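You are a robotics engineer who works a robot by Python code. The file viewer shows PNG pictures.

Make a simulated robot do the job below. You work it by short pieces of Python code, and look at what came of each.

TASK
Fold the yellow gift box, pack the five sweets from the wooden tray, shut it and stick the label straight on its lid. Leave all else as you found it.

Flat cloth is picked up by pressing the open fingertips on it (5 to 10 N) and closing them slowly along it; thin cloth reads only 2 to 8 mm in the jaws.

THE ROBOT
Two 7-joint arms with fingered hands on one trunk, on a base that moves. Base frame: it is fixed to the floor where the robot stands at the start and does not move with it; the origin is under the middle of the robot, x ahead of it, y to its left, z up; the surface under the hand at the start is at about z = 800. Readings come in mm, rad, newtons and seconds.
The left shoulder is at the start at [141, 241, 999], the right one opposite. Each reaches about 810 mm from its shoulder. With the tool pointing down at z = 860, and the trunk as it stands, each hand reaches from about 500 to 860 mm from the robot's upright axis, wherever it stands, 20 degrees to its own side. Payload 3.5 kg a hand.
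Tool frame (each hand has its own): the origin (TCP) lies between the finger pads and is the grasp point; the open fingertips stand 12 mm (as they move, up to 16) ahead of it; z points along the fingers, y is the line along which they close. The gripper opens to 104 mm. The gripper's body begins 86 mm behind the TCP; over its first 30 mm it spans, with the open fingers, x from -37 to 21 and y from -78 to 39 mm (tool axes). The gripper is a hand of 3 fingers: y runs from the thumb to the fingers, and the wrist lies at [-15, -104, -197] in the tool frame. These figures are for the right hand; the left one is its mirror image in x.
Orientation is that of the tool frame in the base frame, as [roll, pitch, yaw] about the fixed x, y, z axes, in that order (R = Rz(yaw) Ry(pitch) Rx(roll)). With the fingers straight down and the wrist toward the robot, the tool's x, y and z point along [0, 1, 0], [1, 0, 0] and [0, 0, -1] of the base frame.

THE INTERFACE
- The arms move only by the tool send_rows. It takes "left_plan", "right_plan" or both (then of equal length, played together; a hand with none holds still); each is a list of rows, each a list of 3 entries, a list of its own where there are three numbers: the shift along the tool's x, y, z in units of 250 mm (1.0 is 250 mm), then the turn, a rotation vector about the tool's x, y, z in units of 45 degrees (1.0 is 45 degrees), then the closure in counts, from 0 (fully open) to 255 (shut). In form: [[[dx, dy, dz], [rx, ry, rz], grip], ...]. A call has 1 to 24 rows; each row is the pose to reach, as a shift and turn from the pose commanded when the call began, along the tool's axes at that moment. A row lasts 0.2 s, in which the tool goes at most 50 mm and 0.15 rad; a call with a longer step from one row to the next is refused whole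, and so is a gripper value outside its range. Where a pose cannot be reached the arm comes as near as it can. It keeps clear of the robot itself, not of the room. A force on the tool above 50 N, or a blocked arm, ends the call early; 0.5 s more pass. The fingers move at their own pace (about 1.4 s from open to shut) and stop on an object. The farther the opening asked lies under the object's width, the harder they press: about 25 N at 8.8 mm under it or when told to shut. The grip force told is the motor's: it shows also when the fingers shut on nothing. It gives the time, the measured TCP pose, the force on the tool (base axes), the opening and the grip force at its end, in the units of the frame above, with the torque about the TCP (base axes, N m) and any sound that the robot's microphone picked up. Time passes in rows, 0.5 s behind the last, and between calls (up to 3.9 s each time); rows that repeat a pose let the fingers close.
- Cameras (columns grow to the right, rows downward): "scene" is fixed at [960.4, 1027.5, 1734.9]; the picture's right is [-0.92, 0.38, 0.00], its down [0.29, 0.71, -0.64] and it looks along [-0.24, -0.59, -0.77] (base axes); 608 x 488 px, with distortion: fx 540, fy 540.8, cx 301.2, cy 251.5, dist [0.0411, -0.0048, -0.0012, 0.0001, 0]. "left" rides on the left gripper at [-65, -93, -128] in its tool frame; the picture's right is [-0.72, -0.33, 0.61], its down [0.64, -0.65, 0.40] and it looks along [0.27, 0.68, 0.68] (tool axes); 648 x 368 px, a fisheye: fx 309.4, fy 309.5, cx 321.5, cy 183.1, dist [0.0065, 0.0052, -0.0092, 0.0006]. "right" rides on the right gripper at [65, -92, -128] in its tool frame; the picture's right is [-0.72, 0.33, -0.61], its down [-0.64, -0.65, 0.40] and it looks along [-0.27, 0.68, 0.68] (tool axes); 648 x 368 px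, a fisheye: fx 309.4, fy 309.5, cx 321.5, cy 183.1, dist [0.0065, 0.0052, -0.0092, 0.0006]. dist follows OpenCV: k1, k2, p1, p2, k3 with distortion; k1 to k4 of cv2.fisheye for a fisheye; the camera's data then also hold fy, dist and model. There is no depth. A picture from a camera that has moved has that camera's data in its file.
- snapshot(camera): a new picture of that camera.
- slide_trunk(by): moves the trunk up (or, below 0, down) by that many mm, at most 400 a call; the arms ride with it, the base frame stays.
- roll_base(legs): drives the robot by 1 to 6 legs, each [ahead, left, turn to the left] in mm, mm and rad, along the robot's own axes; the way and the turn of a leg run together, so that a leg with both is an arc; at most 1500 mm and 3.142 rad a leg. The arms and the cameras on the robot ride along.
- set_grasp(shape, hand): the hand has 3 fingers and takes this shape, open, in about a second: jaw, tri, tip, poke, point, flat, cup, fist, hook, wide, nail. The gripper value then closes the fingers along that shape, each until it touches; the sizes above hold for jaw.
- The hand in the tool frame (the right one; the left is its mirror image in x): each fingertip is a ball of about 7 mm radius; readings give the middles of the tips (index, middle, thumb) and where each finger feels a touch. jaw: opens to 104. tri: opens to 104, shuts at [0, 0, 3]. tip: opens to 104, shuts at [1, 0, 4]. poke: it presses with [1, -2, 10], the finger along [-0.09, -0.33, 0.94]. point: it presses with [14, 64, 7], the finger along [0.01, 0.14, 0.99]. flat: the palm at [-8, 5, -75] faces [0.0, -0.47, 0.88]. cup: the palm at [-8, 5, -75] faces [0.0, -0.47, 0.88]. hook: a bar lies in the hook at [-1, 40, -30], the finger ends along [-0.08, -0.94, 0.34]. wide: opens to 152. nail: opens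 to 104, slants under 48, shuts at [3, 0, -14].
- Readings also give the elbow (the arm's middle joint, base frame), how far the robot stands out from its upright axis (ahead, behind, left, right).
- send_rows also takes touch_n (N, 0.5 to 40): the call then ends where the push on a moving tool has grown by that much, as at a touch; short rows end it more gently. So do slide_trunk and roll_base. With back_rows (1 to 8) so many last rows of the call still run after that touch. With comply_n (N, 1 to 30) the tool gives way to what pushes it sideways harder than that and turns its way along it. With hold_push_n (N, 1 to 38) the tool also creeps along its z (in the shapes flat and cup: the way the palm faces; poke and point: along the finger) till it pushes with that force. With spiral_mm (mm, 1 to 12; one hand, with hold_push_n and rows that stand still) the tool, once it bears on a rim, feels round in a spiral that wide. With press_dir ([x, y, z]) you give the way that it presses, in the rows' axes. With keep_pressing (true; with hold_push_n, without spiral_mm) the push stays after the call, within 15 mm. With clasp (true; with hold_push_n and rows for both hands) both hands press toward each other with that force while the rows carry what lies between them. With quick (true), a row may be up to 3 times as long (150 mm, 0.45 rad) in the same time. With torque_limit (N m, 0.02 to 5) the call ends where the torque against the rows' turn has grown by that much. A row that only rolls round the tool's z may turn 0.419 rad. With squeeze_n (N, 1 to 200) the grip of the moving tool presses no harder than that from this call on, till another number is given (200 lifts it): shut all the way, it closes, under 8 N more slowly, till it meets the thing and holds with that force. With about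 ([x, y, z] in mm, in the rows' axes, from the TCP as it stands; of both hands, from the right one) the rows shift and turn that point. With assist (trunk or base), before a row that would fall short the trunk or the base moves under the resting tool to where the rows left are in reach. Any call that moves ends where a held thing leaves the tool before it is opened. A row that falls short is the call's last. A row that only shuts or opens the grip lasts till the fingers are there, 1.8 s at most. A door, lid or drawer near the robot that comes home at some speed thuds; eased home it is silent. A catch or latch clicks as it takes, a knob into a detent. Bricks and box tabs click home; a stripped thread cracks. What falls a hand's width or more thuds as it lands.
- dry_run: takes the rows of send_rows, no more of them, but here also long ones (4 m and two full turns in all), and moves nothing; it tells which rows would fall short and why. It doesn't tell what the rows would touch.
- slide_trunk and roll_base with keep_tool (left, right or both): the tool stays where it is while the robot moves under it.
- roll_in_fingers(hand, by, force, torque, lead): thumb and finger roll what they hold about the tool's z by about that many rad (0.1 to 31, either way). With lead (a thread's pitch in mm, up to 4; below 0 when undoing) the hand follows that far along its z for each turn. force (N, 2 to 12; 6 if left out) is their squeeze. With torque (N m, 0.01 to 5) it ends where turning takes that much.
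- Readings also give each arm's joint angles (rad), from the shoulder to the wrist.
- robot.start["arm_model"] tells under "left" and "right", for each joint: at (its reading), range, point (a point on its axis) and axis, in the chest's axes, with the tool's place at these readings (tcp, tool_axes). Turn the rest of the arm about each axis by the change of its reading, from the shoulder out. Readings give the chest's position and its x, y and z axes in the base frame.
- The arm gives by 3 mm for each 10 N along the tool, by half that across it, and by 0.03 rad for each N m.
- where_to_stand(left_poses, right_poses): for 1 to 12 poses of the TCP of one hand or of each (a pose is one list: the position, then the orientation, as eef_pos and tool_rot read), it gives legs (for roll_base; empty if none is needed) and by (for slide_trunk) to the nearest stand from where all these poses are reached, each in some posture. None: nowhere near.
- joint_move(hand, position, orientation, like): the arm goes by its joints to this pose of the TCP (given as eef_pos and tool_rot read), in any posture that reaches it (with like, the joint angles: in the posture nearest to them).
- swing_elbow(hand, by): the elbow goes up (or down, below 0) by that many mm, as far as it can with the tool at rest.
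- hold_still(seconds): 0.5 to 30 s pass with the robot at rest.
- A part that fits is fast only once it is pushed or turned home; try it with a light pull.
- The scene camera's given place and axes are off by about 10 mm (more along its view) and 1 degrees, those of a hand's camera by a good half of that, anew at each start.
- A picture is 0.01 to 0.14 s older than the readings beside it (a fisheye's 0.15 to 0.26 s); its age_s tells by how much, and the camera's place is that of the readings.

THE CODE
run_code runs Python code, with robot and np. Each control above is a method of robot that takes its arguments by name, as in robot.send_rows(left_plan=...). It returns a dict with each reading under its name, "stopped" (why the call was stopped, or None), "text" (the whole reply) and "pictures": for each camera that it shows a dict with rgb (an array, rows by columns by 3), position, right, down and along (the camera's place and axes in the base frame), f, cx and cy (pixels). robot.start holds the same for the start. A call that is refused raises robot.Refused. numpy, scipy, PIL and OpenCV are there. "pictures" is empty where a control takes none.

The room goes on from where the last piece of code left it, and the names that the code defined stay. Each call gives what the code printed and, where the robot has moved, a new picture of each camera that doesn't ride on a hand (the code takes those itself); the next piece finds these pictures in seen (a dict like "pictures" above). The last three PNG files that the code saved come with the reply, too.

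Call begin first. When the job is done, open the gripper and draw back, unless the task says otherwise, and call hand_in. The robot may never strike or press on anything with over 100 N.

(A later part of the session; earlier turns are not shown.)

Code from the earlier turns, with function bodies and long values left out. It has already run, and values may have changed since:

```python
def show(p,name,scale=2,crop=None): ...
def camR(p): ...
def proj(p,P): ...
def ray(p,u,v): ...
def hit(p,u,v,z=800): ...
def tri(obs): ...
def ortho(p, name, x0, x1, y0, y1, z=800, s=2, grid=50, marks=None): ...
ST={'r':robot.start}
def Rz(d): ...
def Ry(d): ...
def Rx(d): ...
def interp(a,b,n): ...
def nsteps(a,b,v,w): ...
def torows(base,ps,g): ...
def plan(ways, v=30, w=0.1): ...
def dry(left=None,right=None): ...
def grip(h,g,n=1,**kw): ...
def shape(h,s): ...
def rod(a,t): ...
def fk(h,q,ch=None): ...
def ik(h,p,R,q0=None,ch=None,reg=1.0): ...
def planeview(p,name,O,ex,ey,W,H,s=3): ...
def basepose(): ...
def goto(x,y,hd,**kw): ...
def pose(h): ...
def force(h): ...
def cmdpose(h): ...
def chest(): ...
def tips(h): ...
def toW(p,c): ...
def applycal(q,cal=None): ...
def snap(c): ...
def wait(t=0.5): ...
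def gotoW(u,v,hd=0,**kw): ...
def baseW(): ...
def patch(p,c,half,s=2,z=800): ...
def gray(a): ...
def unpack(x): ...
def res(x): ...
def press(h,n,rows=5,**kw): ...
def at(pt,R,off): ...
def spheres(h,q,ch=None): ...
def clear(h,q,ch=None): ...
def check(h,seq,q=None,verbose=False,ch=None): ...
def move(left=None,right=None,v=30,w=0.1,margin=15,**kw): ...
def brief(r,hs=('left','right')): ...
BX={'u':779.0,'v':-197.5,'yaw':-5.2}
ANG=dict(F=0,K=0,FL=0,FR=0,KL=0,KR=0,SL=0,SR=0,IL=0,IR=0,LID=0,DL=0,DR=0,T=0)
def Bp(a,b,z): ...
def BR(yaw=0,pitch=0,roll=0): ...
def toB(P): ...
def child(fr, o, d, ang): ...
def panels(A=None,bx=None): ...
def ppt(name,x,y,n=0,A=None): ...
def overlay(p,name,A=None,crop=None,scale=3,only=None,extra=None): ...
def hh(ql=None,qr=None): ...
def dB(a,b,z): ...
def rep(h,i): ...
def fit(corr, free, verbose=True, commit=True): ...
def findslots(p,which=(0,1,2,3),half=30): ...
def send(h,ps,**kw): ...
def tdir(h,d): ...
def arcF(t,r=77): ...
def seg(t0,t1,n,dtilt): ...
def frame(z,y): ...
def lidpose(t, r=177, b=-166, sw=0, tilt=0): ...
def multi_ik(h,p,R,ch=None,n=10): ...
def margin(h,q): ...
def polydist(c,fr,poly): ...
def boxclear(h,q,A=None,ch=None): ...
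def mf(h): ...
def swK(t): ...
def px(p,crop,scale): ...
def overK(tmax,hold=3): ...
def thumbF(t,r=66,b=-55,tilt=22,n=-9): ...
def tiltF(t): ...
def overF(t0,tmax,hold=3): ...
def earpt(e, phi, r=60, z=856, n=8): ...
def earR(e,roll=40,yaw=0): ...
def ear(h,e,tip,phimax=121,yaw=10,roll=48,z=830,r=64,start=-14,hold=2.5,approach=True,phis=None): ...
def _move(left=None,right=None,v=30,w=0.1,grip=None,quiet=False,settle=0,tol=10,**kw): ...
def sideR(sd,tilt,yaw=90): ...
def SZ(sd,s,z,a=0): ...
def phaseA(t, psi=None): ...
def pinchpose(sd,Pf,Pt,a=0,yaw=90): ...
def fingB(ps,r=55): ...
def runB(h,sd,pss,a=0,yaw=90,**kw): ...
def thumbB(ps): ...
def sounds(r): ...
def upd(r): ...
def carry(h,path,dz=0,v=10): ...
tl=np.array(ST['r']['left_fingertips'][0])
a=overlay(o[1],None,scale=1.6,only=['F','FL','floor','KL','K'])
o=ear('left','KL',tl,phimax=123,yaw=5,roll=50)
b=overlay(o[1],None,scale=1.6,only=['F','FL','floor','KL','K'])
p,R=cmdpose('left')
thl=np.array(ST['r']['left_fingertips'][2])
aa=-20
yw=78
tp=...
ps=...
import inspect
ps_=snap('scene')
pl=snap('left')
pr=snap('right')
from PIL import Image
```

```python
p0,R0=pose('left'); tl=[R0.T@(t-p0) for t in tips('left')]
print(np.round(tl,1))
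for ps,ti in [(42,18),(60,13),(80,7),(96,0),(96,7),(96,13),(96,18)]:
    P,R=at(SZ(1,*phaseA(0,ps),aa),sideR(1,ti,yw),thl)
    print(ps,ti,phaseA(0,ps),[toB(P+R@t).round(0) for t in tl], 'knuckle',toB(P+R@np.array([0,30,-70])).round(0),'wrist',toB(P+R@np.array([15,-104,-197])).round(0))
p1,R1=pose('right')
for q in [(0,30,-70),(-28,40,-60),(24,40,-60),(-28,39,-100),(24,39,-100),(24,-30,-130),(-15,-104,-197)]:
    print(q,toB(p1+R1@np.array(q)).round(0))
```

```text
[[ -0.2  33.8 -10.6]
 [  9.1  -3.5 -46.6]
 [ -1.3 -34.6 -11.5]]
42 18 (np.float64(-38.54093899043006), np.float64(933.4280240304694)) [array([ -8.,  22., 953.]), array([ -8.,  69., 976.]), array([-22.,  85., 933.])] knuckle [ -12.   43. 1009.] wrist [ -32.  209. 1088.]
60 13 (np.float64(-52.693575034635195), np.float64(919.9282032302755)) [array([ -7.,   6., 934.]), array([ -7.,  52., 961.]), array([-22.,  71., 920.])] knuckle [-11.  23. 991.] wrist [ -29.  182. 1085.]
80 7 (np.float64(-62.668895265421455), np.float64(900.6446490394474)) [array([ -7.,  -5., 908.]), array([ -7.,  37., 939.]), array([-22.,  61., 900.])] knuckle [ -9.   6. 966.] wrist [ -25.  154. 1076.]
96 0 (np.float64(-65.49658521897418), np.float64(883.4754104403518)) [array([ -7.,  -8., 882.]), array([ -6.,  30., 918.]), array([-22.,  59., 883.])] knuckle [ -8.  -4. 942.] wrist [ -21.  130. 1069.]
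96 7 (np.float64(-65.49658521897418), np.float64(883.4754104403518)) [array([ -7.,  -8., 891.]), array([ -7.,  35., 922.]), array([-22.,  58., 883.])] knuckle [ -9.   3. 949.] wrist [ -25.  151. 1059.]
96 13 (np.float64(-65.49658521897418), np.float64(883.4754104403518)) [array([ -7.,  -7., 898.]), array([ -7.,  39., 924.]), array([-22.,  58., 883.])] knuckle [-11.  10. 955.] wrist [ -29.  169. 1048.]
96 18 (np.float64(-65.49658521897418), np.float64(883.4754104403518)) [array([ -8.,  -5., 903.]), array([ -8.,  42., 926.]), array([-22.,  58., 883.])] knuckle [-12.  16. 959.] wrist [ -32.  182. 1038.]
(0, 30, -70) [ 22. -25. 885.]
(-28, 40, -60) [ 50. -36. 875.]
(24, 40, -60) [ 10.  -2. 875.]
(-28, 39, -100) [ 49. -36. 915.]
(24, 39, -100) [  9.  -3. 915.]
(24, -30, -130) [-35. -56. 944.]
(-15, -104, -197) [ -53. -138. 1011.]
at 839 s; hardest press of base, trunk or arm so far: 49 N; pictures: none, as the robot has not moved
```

```python
for ps,ti,a_ in [(60,17,-23),(80,15,-26),(96,13,-28)]:
    move(left=at(SZ(1,*phaseA(0,ps),a_),sideR(1,ti,yw),thl),v=12,quiet=True)
    print(ps,force('left').round(1),force('right').round(1),[toB(t).round(0) for t in tips('left')])
wait(2)
print(force('left').round(1))
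pl=snap('left'); Image.fromarray(pl['rgb']).resize((1296,736)).save('l.png')
pr=snap('right');Image.fromarray(pr['rgb']).resize((1296,736)).save('r.png')
```

```text
60 [-0.9  1.4  0.1] [ 0.6  0.3 24. ] [array([-12.,   6., 939.]), array([-12.,  53., 962.]), array([-26.,  70., 920.])]
80 [-0.1  0.6  2.1] [-0.2  0.  25.3] [array([-13.,  -4., 916.]), array([-13.,  43., 941.]), array([-27.,  61., 899.])]
96 [1.1 1.1 2.4] [ 0.7 -0.3 24.8] [array([-15.,  -7., 897.]), array([-15.,  38., 924.]), array([-30.,  57., 882.])]
[ 0.7 -0.7  1.7]
at 843 s; hardest press of base, trunk or arm so far: 49 N; pictures: scene, l.png, r.png
```

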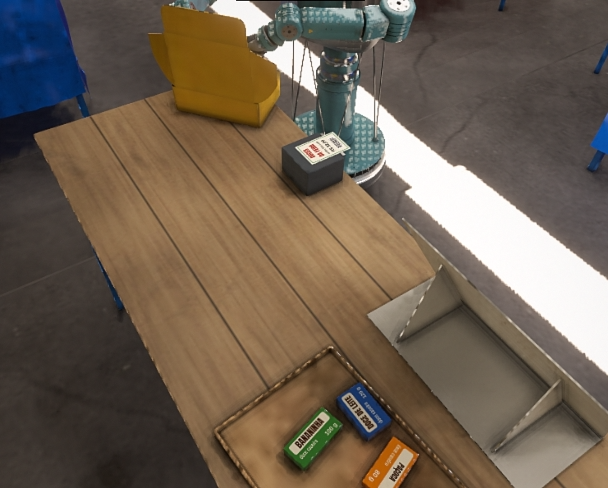

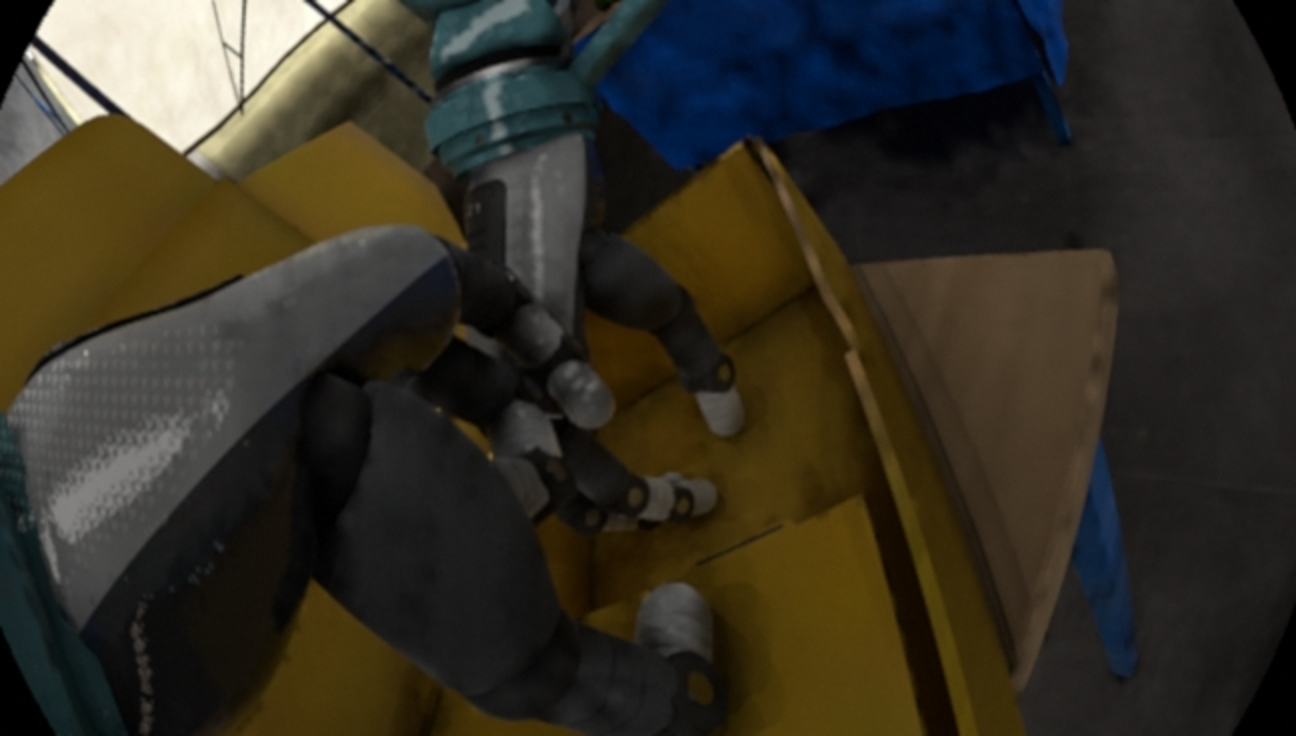

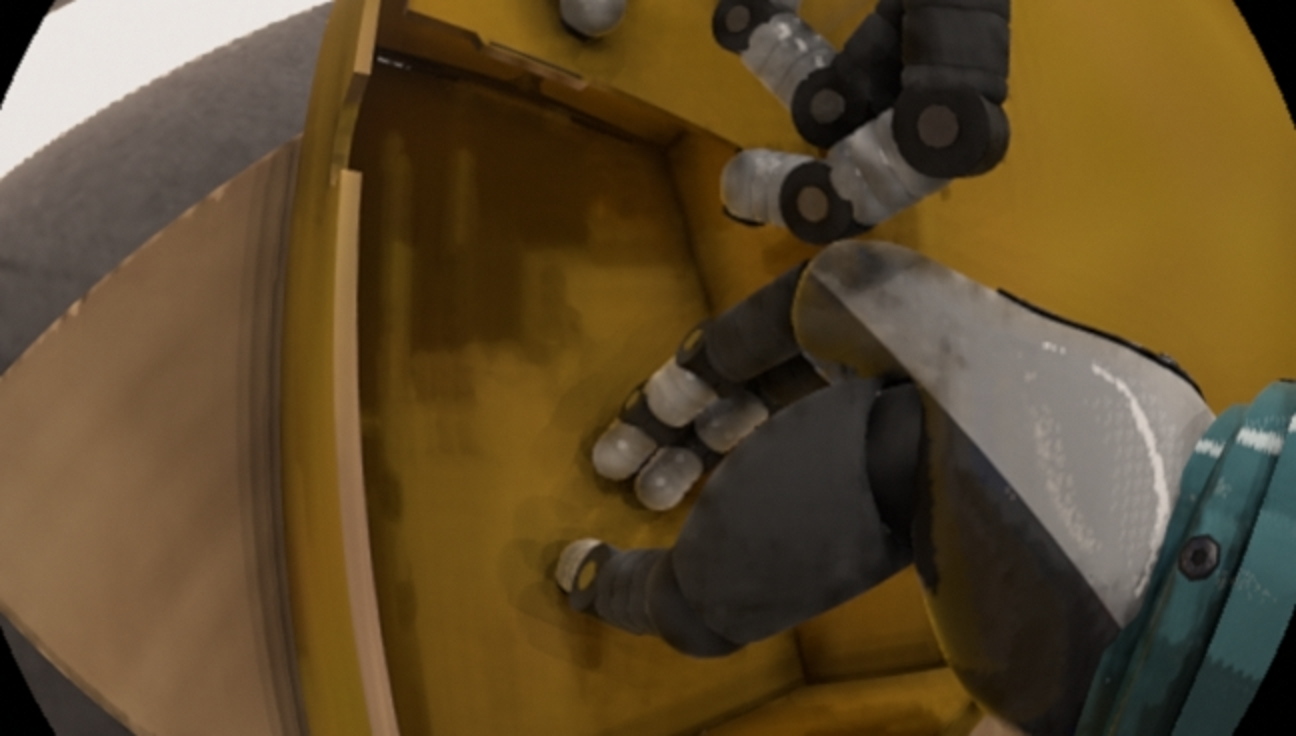

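```python
Rr=sideR(1,15,yw)
path=[at(SZ(1,*phaseA(0,60),-25),Rr,thl),at(SZ(1,-20,950,-20),Rr,thl),at(SZ(1,50,985,-15),Rr,thl),at(SZ(1,110,985,-15),Rr,thl)]
for q in path:
    move(left=q,v=30,quiet=True); print(force('left').round(1))
shape('left','jaw')
ANG['SL']=64; ANG['IL']=66
pl=snap('left'); overlay(pl,'l.png',scale=2)
p_=snap('scene'); overlay(p_,'s.png',crop=(130,0,330,150),scale=5)
```

```text
[-0.6 -1.1  0. ]
[-0.2  0.1  0.5]
[-0.   0.5  0. ]
[-0.3 -0.1  0.3]
at 849 s; hardest press of base, trunk or arm so far: 49 N; pictures: scene, l.png, s.png
```

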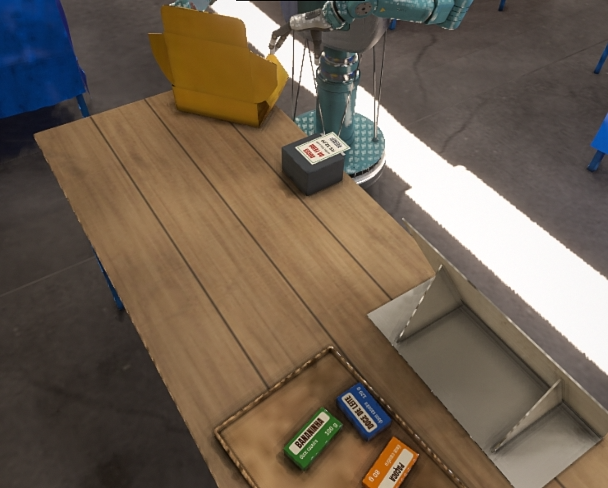

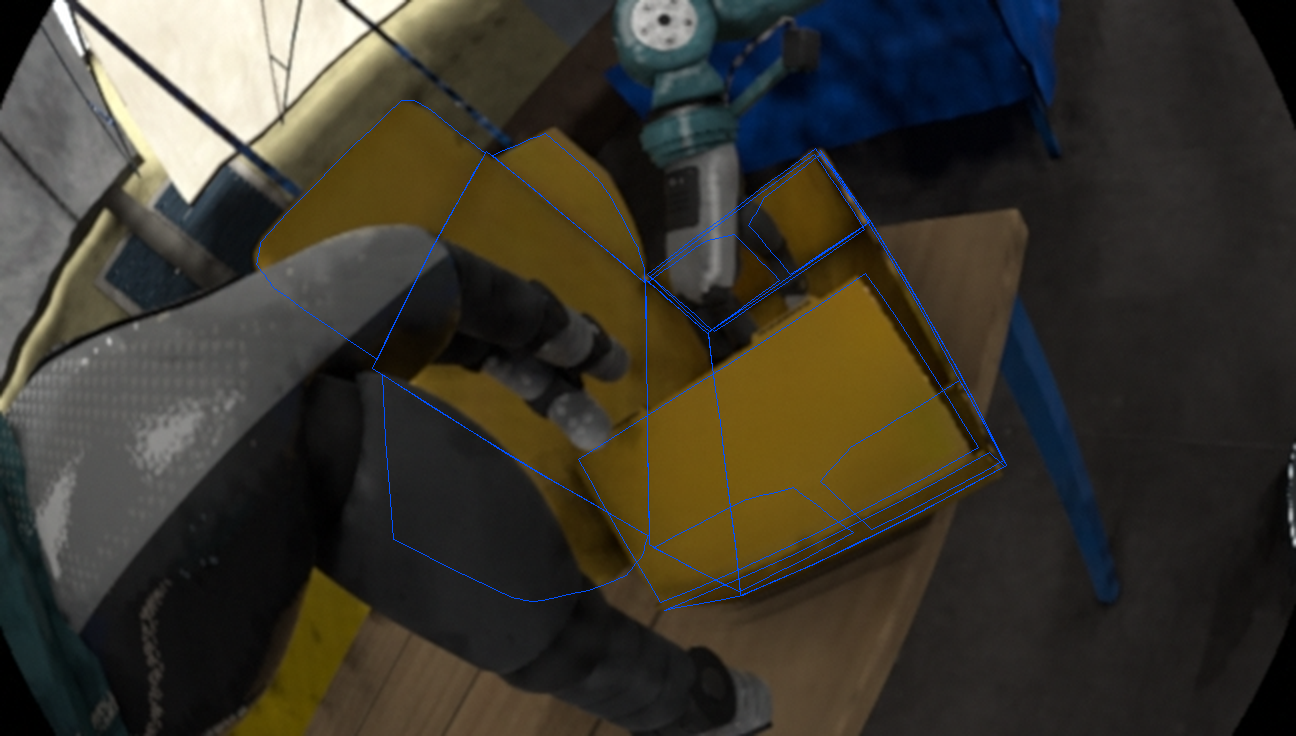

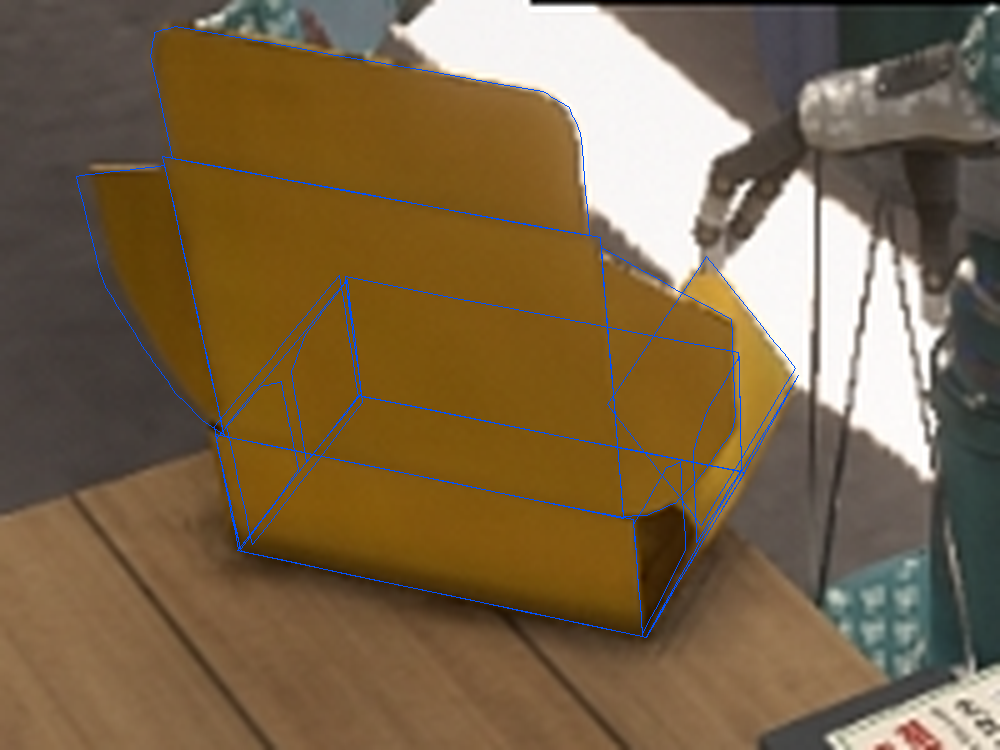

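```python
for ps in [70,95,122,148,165,180]:
    (P,R),g=pinchpose(1,fingB(ps),thumbB(ps),-5,85)
    print(ps,np.round(fingB(ps)),np.round(thumbB(ps)),round(g),toB(P).round(),'knuckle',toB(P+R@np.array([0,45,-60])).round(0),'wrist',toB(P+R@np.array([15,-104,-197])).round(0))
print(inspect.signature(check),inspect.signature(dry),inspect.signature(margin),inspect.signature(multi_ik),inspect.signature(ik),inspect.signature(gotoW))
(P,R),g=pinchpose(1,fingB(70),thumbB(70),-5,85)
print(toB(pose('left')[0]).round(), toB(P+dB(0,90,55)).round())
```

```text
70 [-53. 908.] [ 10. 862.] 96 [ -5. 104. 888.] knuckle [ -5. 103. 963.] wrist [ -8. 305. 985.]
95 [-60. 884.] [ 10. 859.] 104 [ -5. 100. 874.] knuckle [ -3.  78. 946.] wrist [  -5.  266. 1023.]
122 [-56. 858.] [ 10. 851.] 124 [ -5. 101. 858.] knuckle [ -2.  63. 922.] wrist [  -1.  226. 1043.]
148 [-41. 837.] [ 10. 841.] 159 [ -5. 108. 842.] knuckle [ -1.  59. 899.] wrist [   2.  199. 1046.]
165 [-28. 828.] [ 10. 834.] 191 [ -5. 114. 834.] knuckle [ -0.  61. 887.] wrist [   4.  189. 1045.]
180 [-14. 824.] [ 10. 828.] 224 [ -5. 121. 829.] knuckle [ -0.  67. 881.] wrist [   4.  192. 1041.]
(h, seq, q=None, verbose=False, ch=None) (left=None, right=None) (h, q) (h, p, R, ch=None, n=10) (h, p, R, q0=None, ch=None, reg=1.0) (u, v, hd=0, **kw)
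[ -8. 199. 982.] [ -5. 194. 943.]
at 849 s; hardest press of base, trunk or arm so far: 49 N; pictures: none, as the robot has not moved
```

```python
(P,R),g=pinchpose(1,fingB(70),thumbB(70),-5,85)
move(left=(P+dB(0,110,95),R),v=40,quiet=True)
grip('left',int(g))
for q in [(P+dB(0,90,55),R),(P+dB(0,70,36),R)]:
    move(left=q,v=30,quiet=True); print(force('left').round(1),[toB(t).round(0) for t in tips('left')])
move(left=(P,R),v=12,quiet=True); print(force('left').round(1),[toB(t).round(0) for t in tips('left')])
runB('left',1,np.linspace(70,95,8)[1:],-5,85,squeeze_n=15)
print(force('left').round(1),[toB(t).round(0) for t in tips('left')])
runB('left',1,np.linspace(95,122,8)[1:],-5,85)
print(force('left').round(1),[toB(t).round(0) for t in tips('left')])
ANG['SL']=90; ANG['IL']=122
pl=snap('left'); overlay(pl,'l.png',scale=2)
pr=snap('right'); overlay(pr,'r.png',scale=2)
```

```text
>> heard: click, click
[-0.  -0.1  0.5] [array([ -9., 157., 963.]), array([  8., 159., 962.]), array([ -9., 223., 915.])]
[-0.4  0.7  0.4] [array([ -7., 139., 945.]), array([ 10., 141., 944.]), array([ -8., 205., 897.])]
[ 0.6 -0.7  0.2] [array([-10.,  71., 911.]), array([  7.,  72., 910.]), array([-10., 136., 863.])]
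95.0 None gap 60.7 gf 0.1 []
tip [ -7.3  63.2 885.9] F [ 0.1 -0.   0.7] touch1 [ 13.3  61.8 878. ]
[0.1 0.1 0.7] [array([ -7.,  63., 886.]), array([ 10.,  64., 885.]), array([ -7., 134., 860.])]
122.0 None gap 53.4 gf 0.0 []
tip [ -9.   65.2 856.9] F [ 0.7 -0.3  1.8] touch1 [ 12.6  65.9 848.7]
[0.7 0.2 1.8] [array([ -9.,  65., 857.]), array([  8.,  65., 856.]), array([ -9., 132., 851.])]
at 861 s; hardest press of base, trunk or arm so far: 49 N; pictures: scene, l.png, r.png
```

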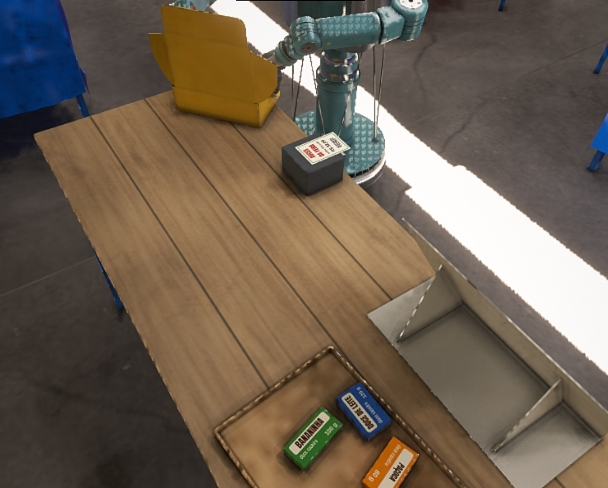

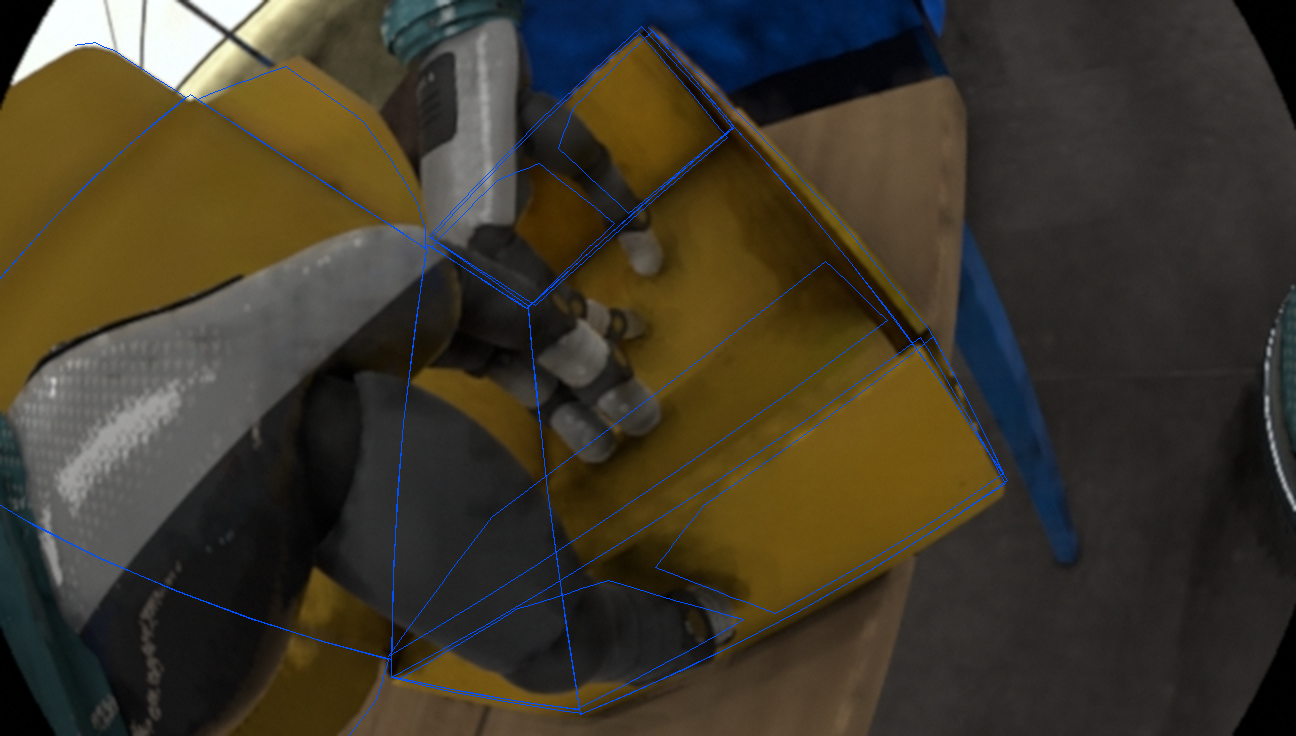

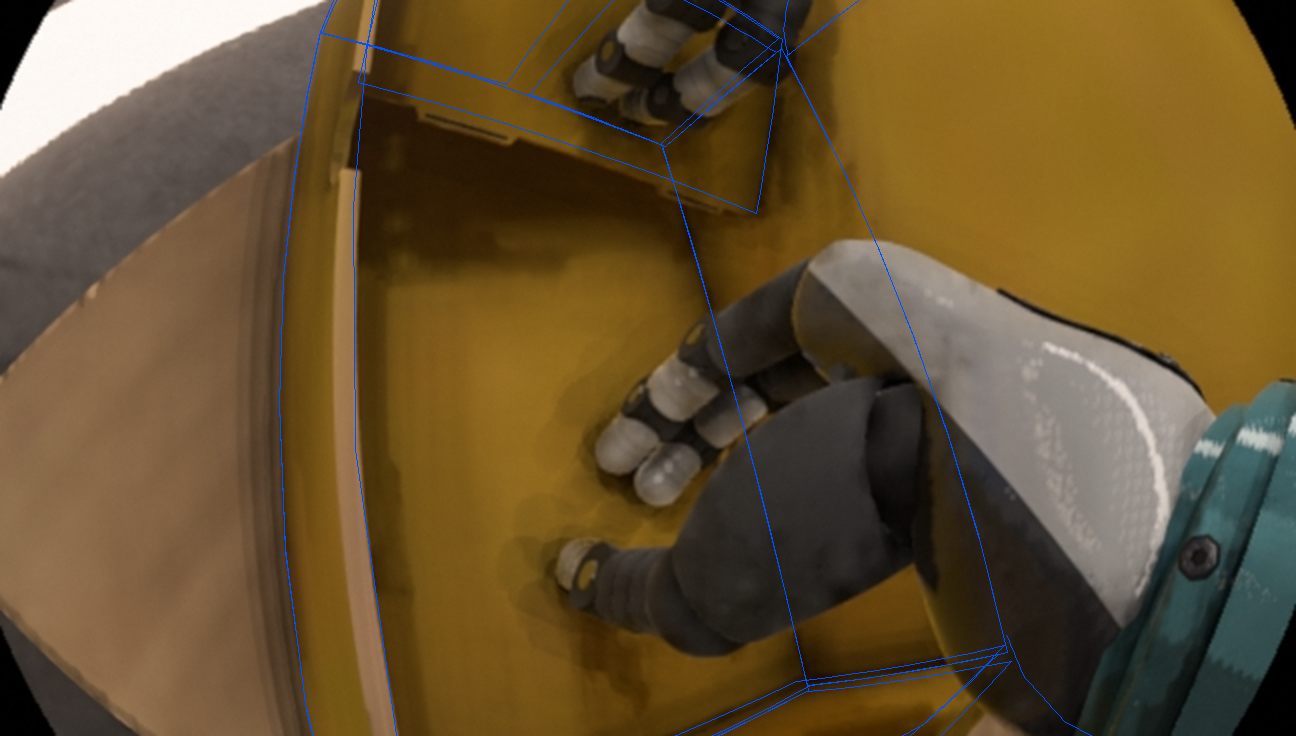

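```python
runB('left',1,np.linspace(122,148,8)[1:],-5,85)
print(force('left').round(1),[toB(t).round(0) for t in tips('left')])
runB('left',1,np.linspace(148,165,6)[1:],-5,85)
print(force('left').round(1),force('right').round(1),[toB(t).round(0) for t in tips('left')])
ANG['IL']=165
pl=snap('left'); overlay(pl,'l.png',scale=2)
pr=snap('right'); show(pr,'r.png',scale=4,crop=(150,0,450,180))
```

```text
148.0 None gap 37.4 gf 2.1 []
tip [ -9.7  84.4 837.4] F [0.1 0.8 3.7] touch0 [ -9.5  89.1 834. ] touch1 [  9.5  88.2 831.8] touch2 [ -8.  125.8 841.3]
[-0.4  0.7  3.7] [array([-10.,  84., 837.]), array([  9.,  84., 838.]), array([ -6., 133., 842.])]
165.0 None gap 29.2 gf 11.4 []
tip [ -7.9  95.2 829.6] F [ 0.3 -1.   2.7] touch0 [ -8.8  98.6 828. ] touch1 [ 10.   99.  825.3] touch2 [ -5.  126.5 837.3]
[ 0.9 -0.6  2.7] [ 0.8 -0.2 23.8] [array([ -8.,  95., 830.]), array([  9.,  93., 830.]), array([ -5., 131., 836.])]
at 865 s; hardest press of base, trunk or arm so far: 49 N; pictures: scene, l.png, r.png
```

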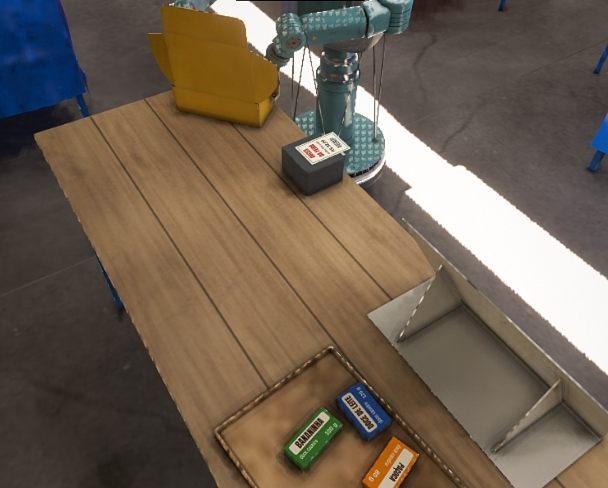

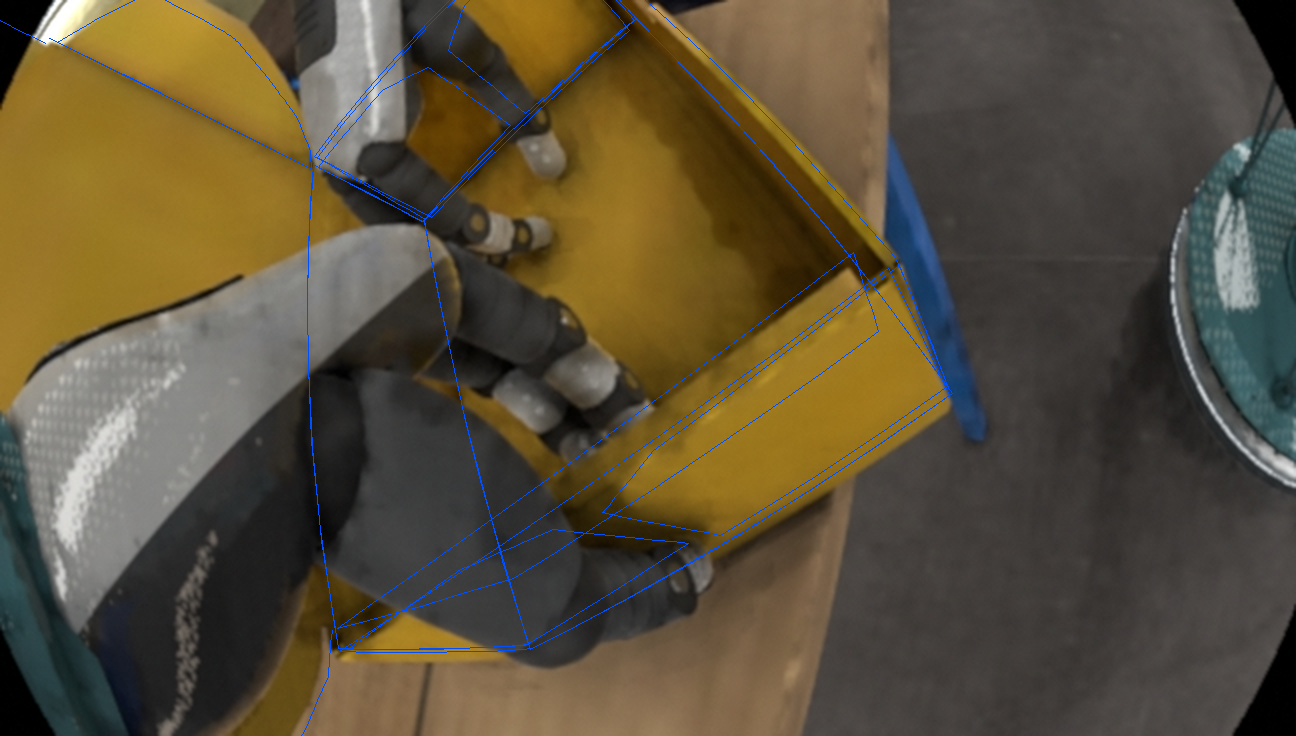

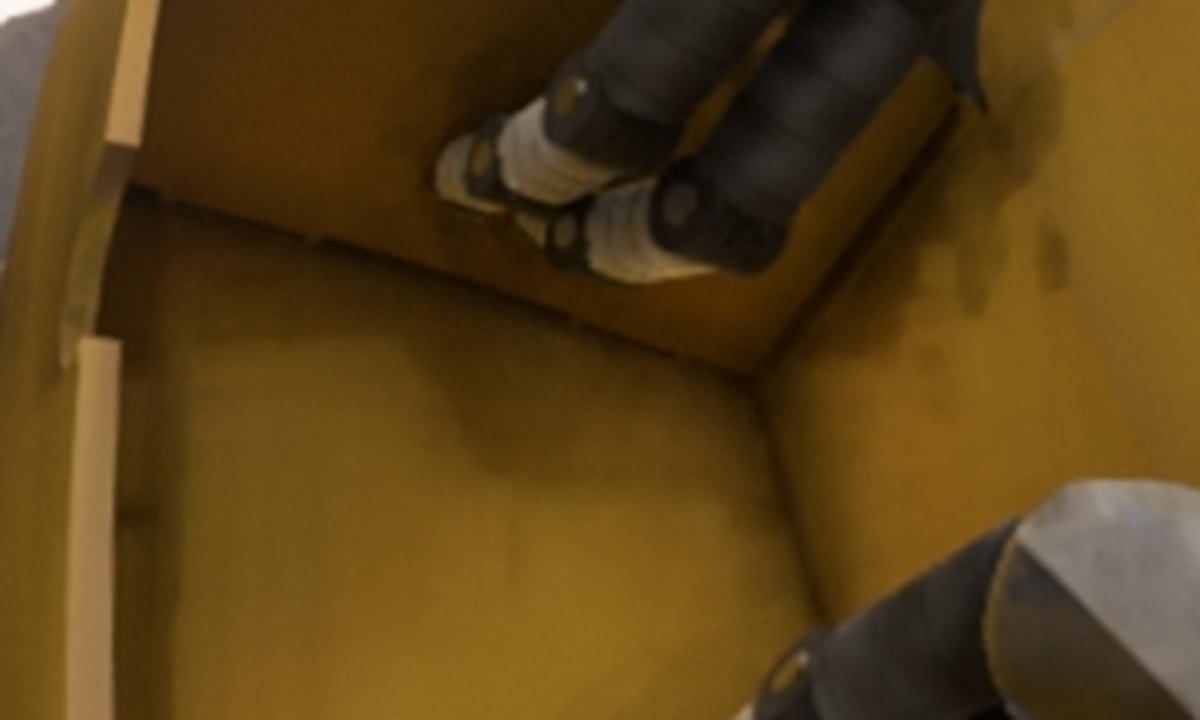

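```python
runB('left',1,np.linspace(165,174,5)[1:],-5,85,squeeze_n=25)
print(force('left').round(1),force('right').round(1),[toB(t).round(0) for t in tips('left')])
runB('left',1,np.linspace(174,180,4)[1:],-5,85)
print(force('left').round(1),force('right').round(1),[toB(t).round(0) for t in tips('left')])
pr=snap('right'); show(pr,'r.png',scale=4,crop=(150,0,450,180))
```

```text
174.0 None gap 25.4 gf 20.9 []
tip [-10.2  97.8 831.4] F [ 0.7 -2.7  7.3] touch0 [ -9.8 101.4 830.2] touch1 [ 10.3  99.2 825.1] touch2 [ -6.2 126.5 837.5]
[ 2.2 -1.6  7.3] [ 0.8  1.2 23.5] [array([-10.,  98., 831.]), array([  7.,  95., 831.]), array([ -7., 131., 838.])]
180.0 None gap 25.7 gf 25.0 []
tip [ -9.4  99.4 828.6] F [ 0.8 -9.  16.3] touch0 [ -9.  102.5 827.4] touch1 [ 11.3 101.3 821.3] touch2 [ -6.2 125.6 834.9]
[ 6.4 -6.3 16.3] [ 0.6  1.2 24.1] [array([ -9.,  99., 829.]), array([  8.,  96., 828.]), array([ -6., 130., 835.])]
at 867 s; hardest press of base, trunk or arm so far: 49 N; pictures: scene, r.png
```

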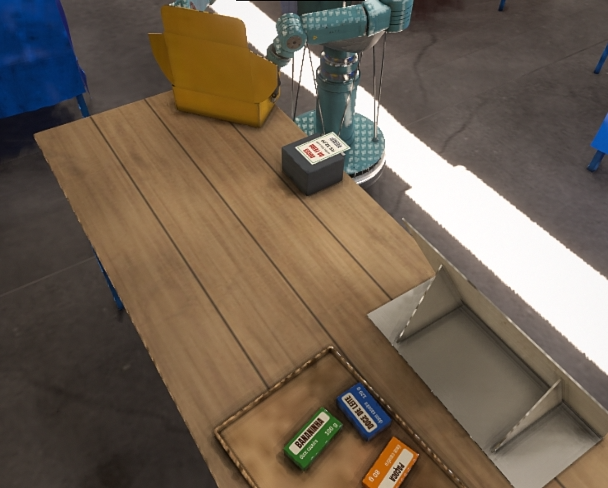

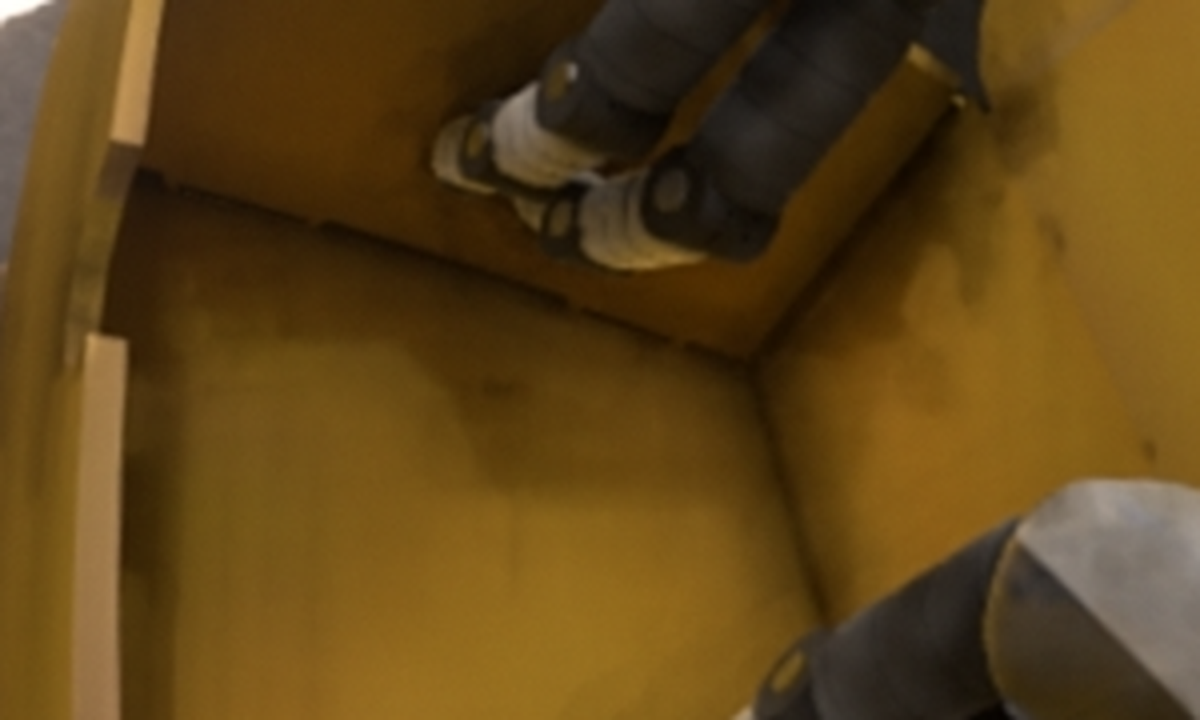

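```python
P,R=cmdpose('left')
for dz,db in [(3,-2),(6,-3),(8,-3)]:
    move(left=(P+dB(0,db,dz),R),v=8,quiet=True)
    print(force('left').round(1),force('right').round(1),[toB(t).round(0) for t in tips('left')])
grip('left',255,3,squeeze_n=200)
print(force('left').round(1),force('right').round(1),[toB(t).round(0) for t in tips('left')])
pr=snap('right'); show(pr,'r.png',scale=4,crop=(150,0,450,180))
```

```text
[ 3.5 -3.3 13.1] [ 1.6  1.5 24. ] [array([ -9., 100., 829.]), array([  8.,  98., 828.]), array([ -5., 132., 835.])]
[1.6 0.  7.6] [ 0.7  1.4 24. ] [array([ -8., 101., 830.]), array([  9.,  99., 830.]), array([ -5., 130., 836.])]
[-1.7  5.2  0.6] [ 1.2 -0.6 24. ] [array([ -8., 105., 830.]), array([  9., 104., 829.]), array([ -4., 131., 837.])]
[-5.2  6.9  1.6] [ 1.1  1.3 22.9] [array([ -8., 109., 830.]), array([  9., 109., 830.]), array([ -3., 130., 835.])]
at 871 s; hardest press of base, trunk or arm so far: 49 N; pictures: scene, r.png
```

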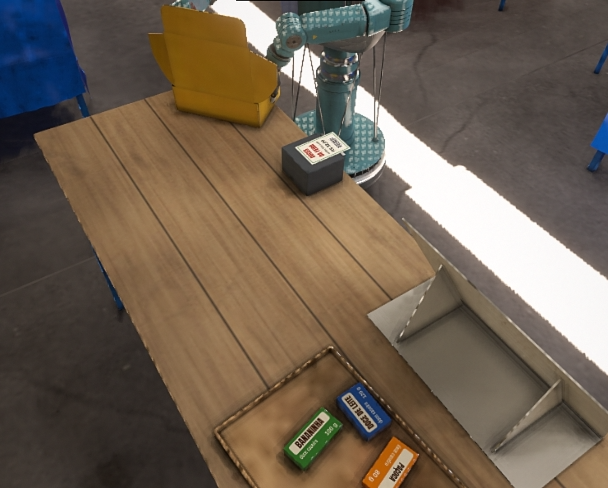

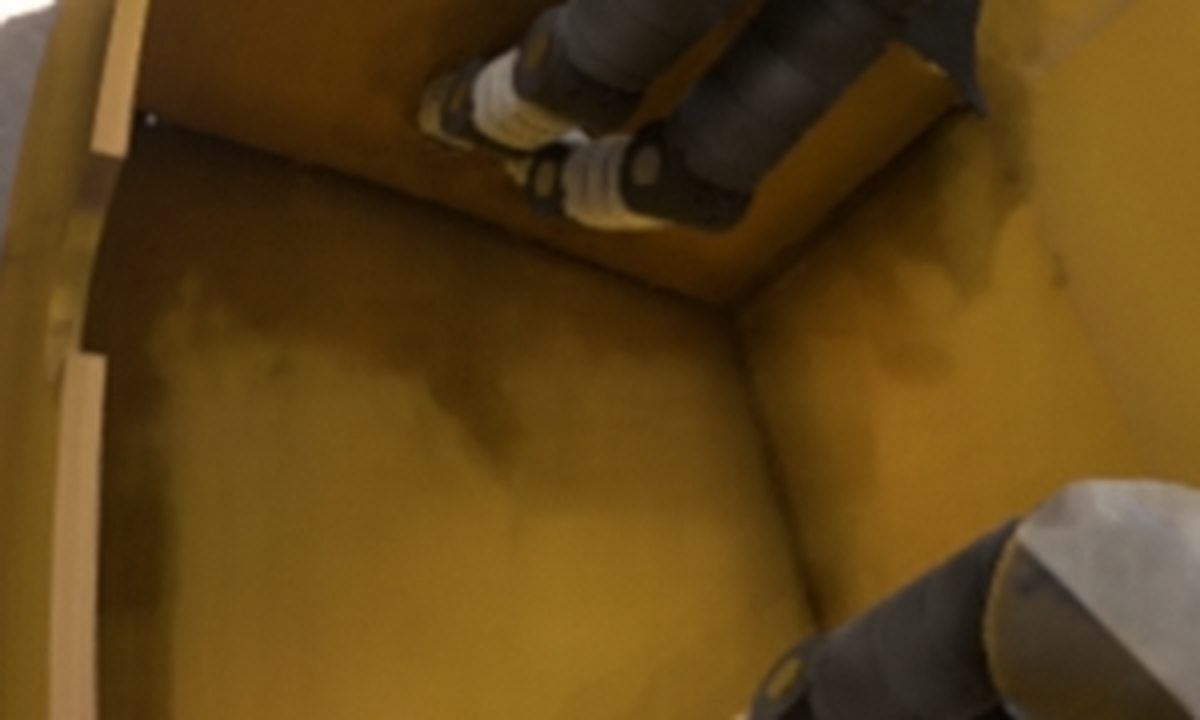

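```python
P,R=cmdpose('left')
for dz,db in [(0,2),(0,3.5),(-1.5,3.5)]:
    move(left=(P+dB(0,db,dz),R),v=8,quiet=True)
    print(force('left').round(1),force('right').round(1),[toB(t).round(1) for t in tips('left')])
r=robot.hold_still(seconds=2); print(r['text'])
```

```text
[-5.2  3.7  1.1] [ 0.2  0.8 24.4] [array([-10.9, 111.3, 832. ]), array([  5.7, 109.7, 830.5]), array([ -5.8, 131. , 836. ])]
[-5.5  2.7  2.1] [ 2.1  0.2 24.7] [array([-10.7, 111.7, 831.9]), array([  5.9, 110. , 830.5]), array([ -5. , 130. , 835.5])]
[-6.   1.   5.7] [ 2.6  0.4 25.5] [array([ -9. , 111.8, 832.1]), array([  7.7, 110.1, 830.7]), array([ -3.3, 130.1, 835.6])]
time: 875.0
left_eef_pos: [544.6, -228.3, 834.8]
left_tool_rot: [-2.97, -0.002, 0.967]
left_contact_force: [-5.2, 0.3, 6.0]
left_mean force: [-6.53, -0.05, 5.56]
left_ft_torque: [-0.03, -0.01, 0.0]
left_finger_gap: 13.3
left_grasp_force: 25.1
left_shape: jaw
left_fingertips: [[-6.8, 10.0, 1.0], [9.6, 13.3, 1.9], [0.5, -8.1, 0.6]]
left_touch: [[-6.2, 5.6, 2.9], [11.0, 8.3, 3.0], [-0.9, -2.4, -0.2]]
left_joint angles: [1.653, 0.419, -1.531, 1.199, 1.689, -1.093, -0.529]
left_elbow: [220.6, -168.9, 1064.4]
right_eef_pos: [680.5, -332.5, 814.1]
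right_tool_rot: [3.139, 0.005, -2.957]
right_contact_force: [1.6, -0.1, 25.1]
right_mean force: [1.39, -0.32, 24.5]
right_still pressing with: 25
right_ft_torque: [-0.38, 0.03, 0.04]
right_finger_gap: 22.0
right_grasp_force: 0.0
right_shape: jaw
right_fingertips: [[5.9, 16.7, 3.5], [-10.2, 19.2, 4.4], [-0.1, -18.9, 2.7]]
right_touch: [[9.4, 18.1, 11.8], -, [4.2, -22.3, 11.5]]
right_joint angles: [1.255, 0.204, -0.73, 1.011, 1.114, -1.265, -0.654]
right_elbow: [573.5, -671.5, 970.2]
trunk travel left (down, up): [-202.0, 552.0]
robot x, y, heading: [114.0, -666.2, 0.644]
stands out: [696.0, 240.0, 404.0, 358.0]
chest position: [175.2, -619.5, 1109.8]
chest axes: [[0.7814, 0.5855, -0.2158], [-0.5997, 0.8002, -0.0005], [0.1725, 0.1298, 0.9764]]
hardest press of base, trunk or arm so far: 49 N
stops so far: 1
at 875 s; hardest press of base, trunk or arm so far: 49 N; pictures: scene
```

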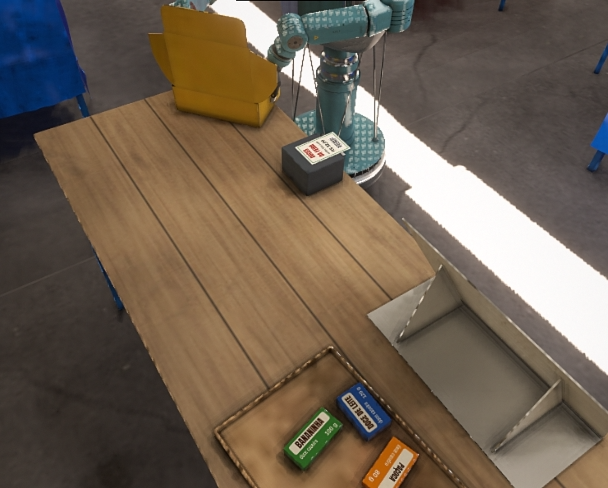

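```python
P,R=cmdpose('left')
move(left=(P+dB(-2,1,1.5),R),v=8,quiet=True); print(force('left').round(1))
for g in [230,215,195,160]:
    grip('left',g,2)
    print(g,force('left').round(1),[toB(t).round(1) for t in tips('left')])
pr=snap('right'); show(pr,'r.png',scale=4,crop=(150,0,450,180))
pl=snap('left'); ANG['IL']=180; show(pl,'l.png',scale=2)
```

```text
[-3.3  0.9  2.4]
230 [-3.2  0.6  1.7] [array([ -9.6, 112.3, 830.3]), array([  6.9, 111.7, 829.8]), array([ -4.7, 132.2, 835.7])]
   >> heard: click, click, click, click, click, click
215 [-1.   0.6  0.5] [array([ -9.3, 109.4, 828.9]), array([  8.1, 110. , 828.9]), array([ -5. , 133.3, 834.5])]
195 [ 0.3 -0.4  0.8] [array([ -8.7, 105.2, 827.8]), array([  8.8, 105.5, 828.3]), array([ -4.9, 136. , 833.7])]
160 [-0.1  1.   0.8] [array([ -7.4,  95.6, 825.7]), array([  9.4,  97.1, 824.8]), array([ -6.6, 149.2, 835.6])]
at 880 s; hardest press of base, trunk or arm so far: 49 N; pictures: scene, r.png, l.png
```

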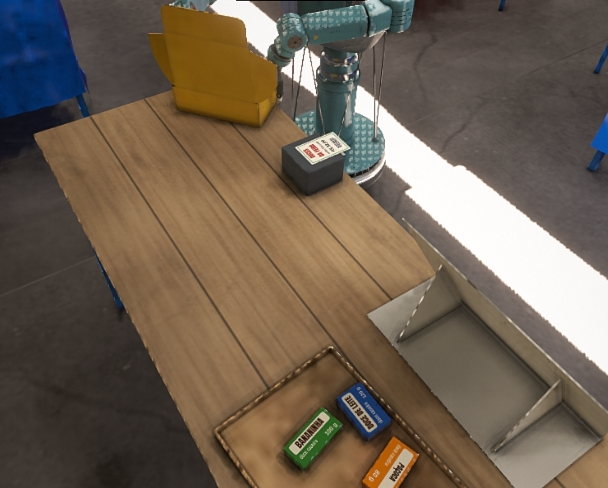

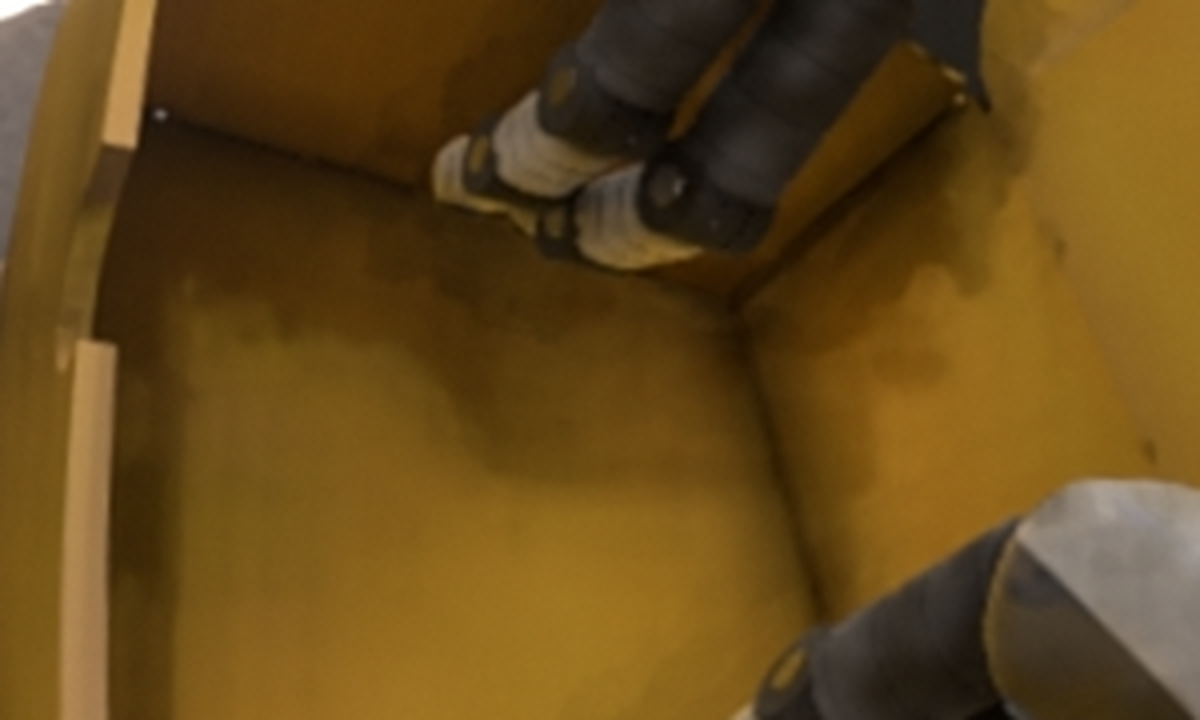

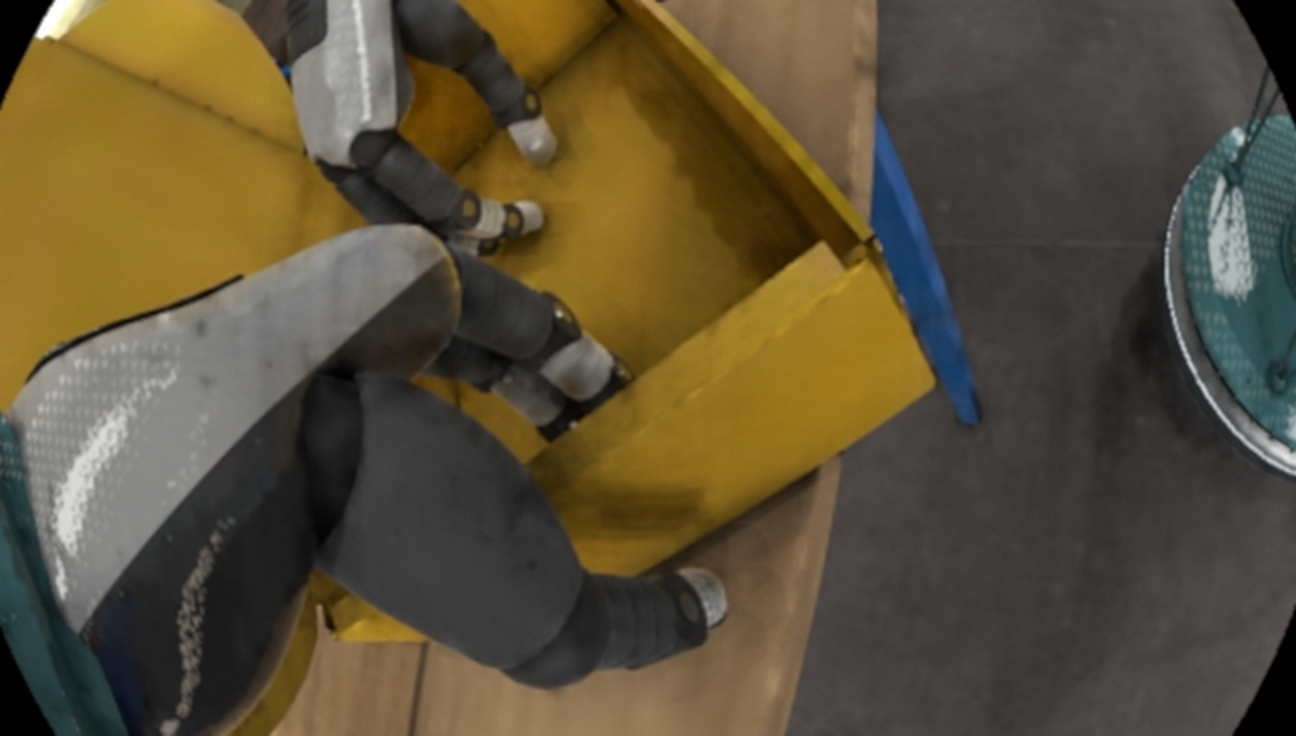

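```python
P,R=cmdpose('left')
move(left=(P+dB(0,0,90),R),v=40,quiet=True)
P2,R2=cmdpose('right')
move(right=(P2+dB(0,0,15),R2),v=15,quiet=True)
move(right=(P2+dB(-15,10,110),R2),v=40,quiet=True)
move(left=(P+dB(-20,40,170),R),v=40,quiet=True)
pr=snap('right'); overlay(pr,'r.png',scale=2)
pl=snap('left'); overlay(pl,'l.png',scale=2); show(pl,'l2.png',scale=2)
```

```text
at 884 s; hardest press of base, trunk or arm so far: 49 N; pictures: scene, r.png, l.png, l2.png
```

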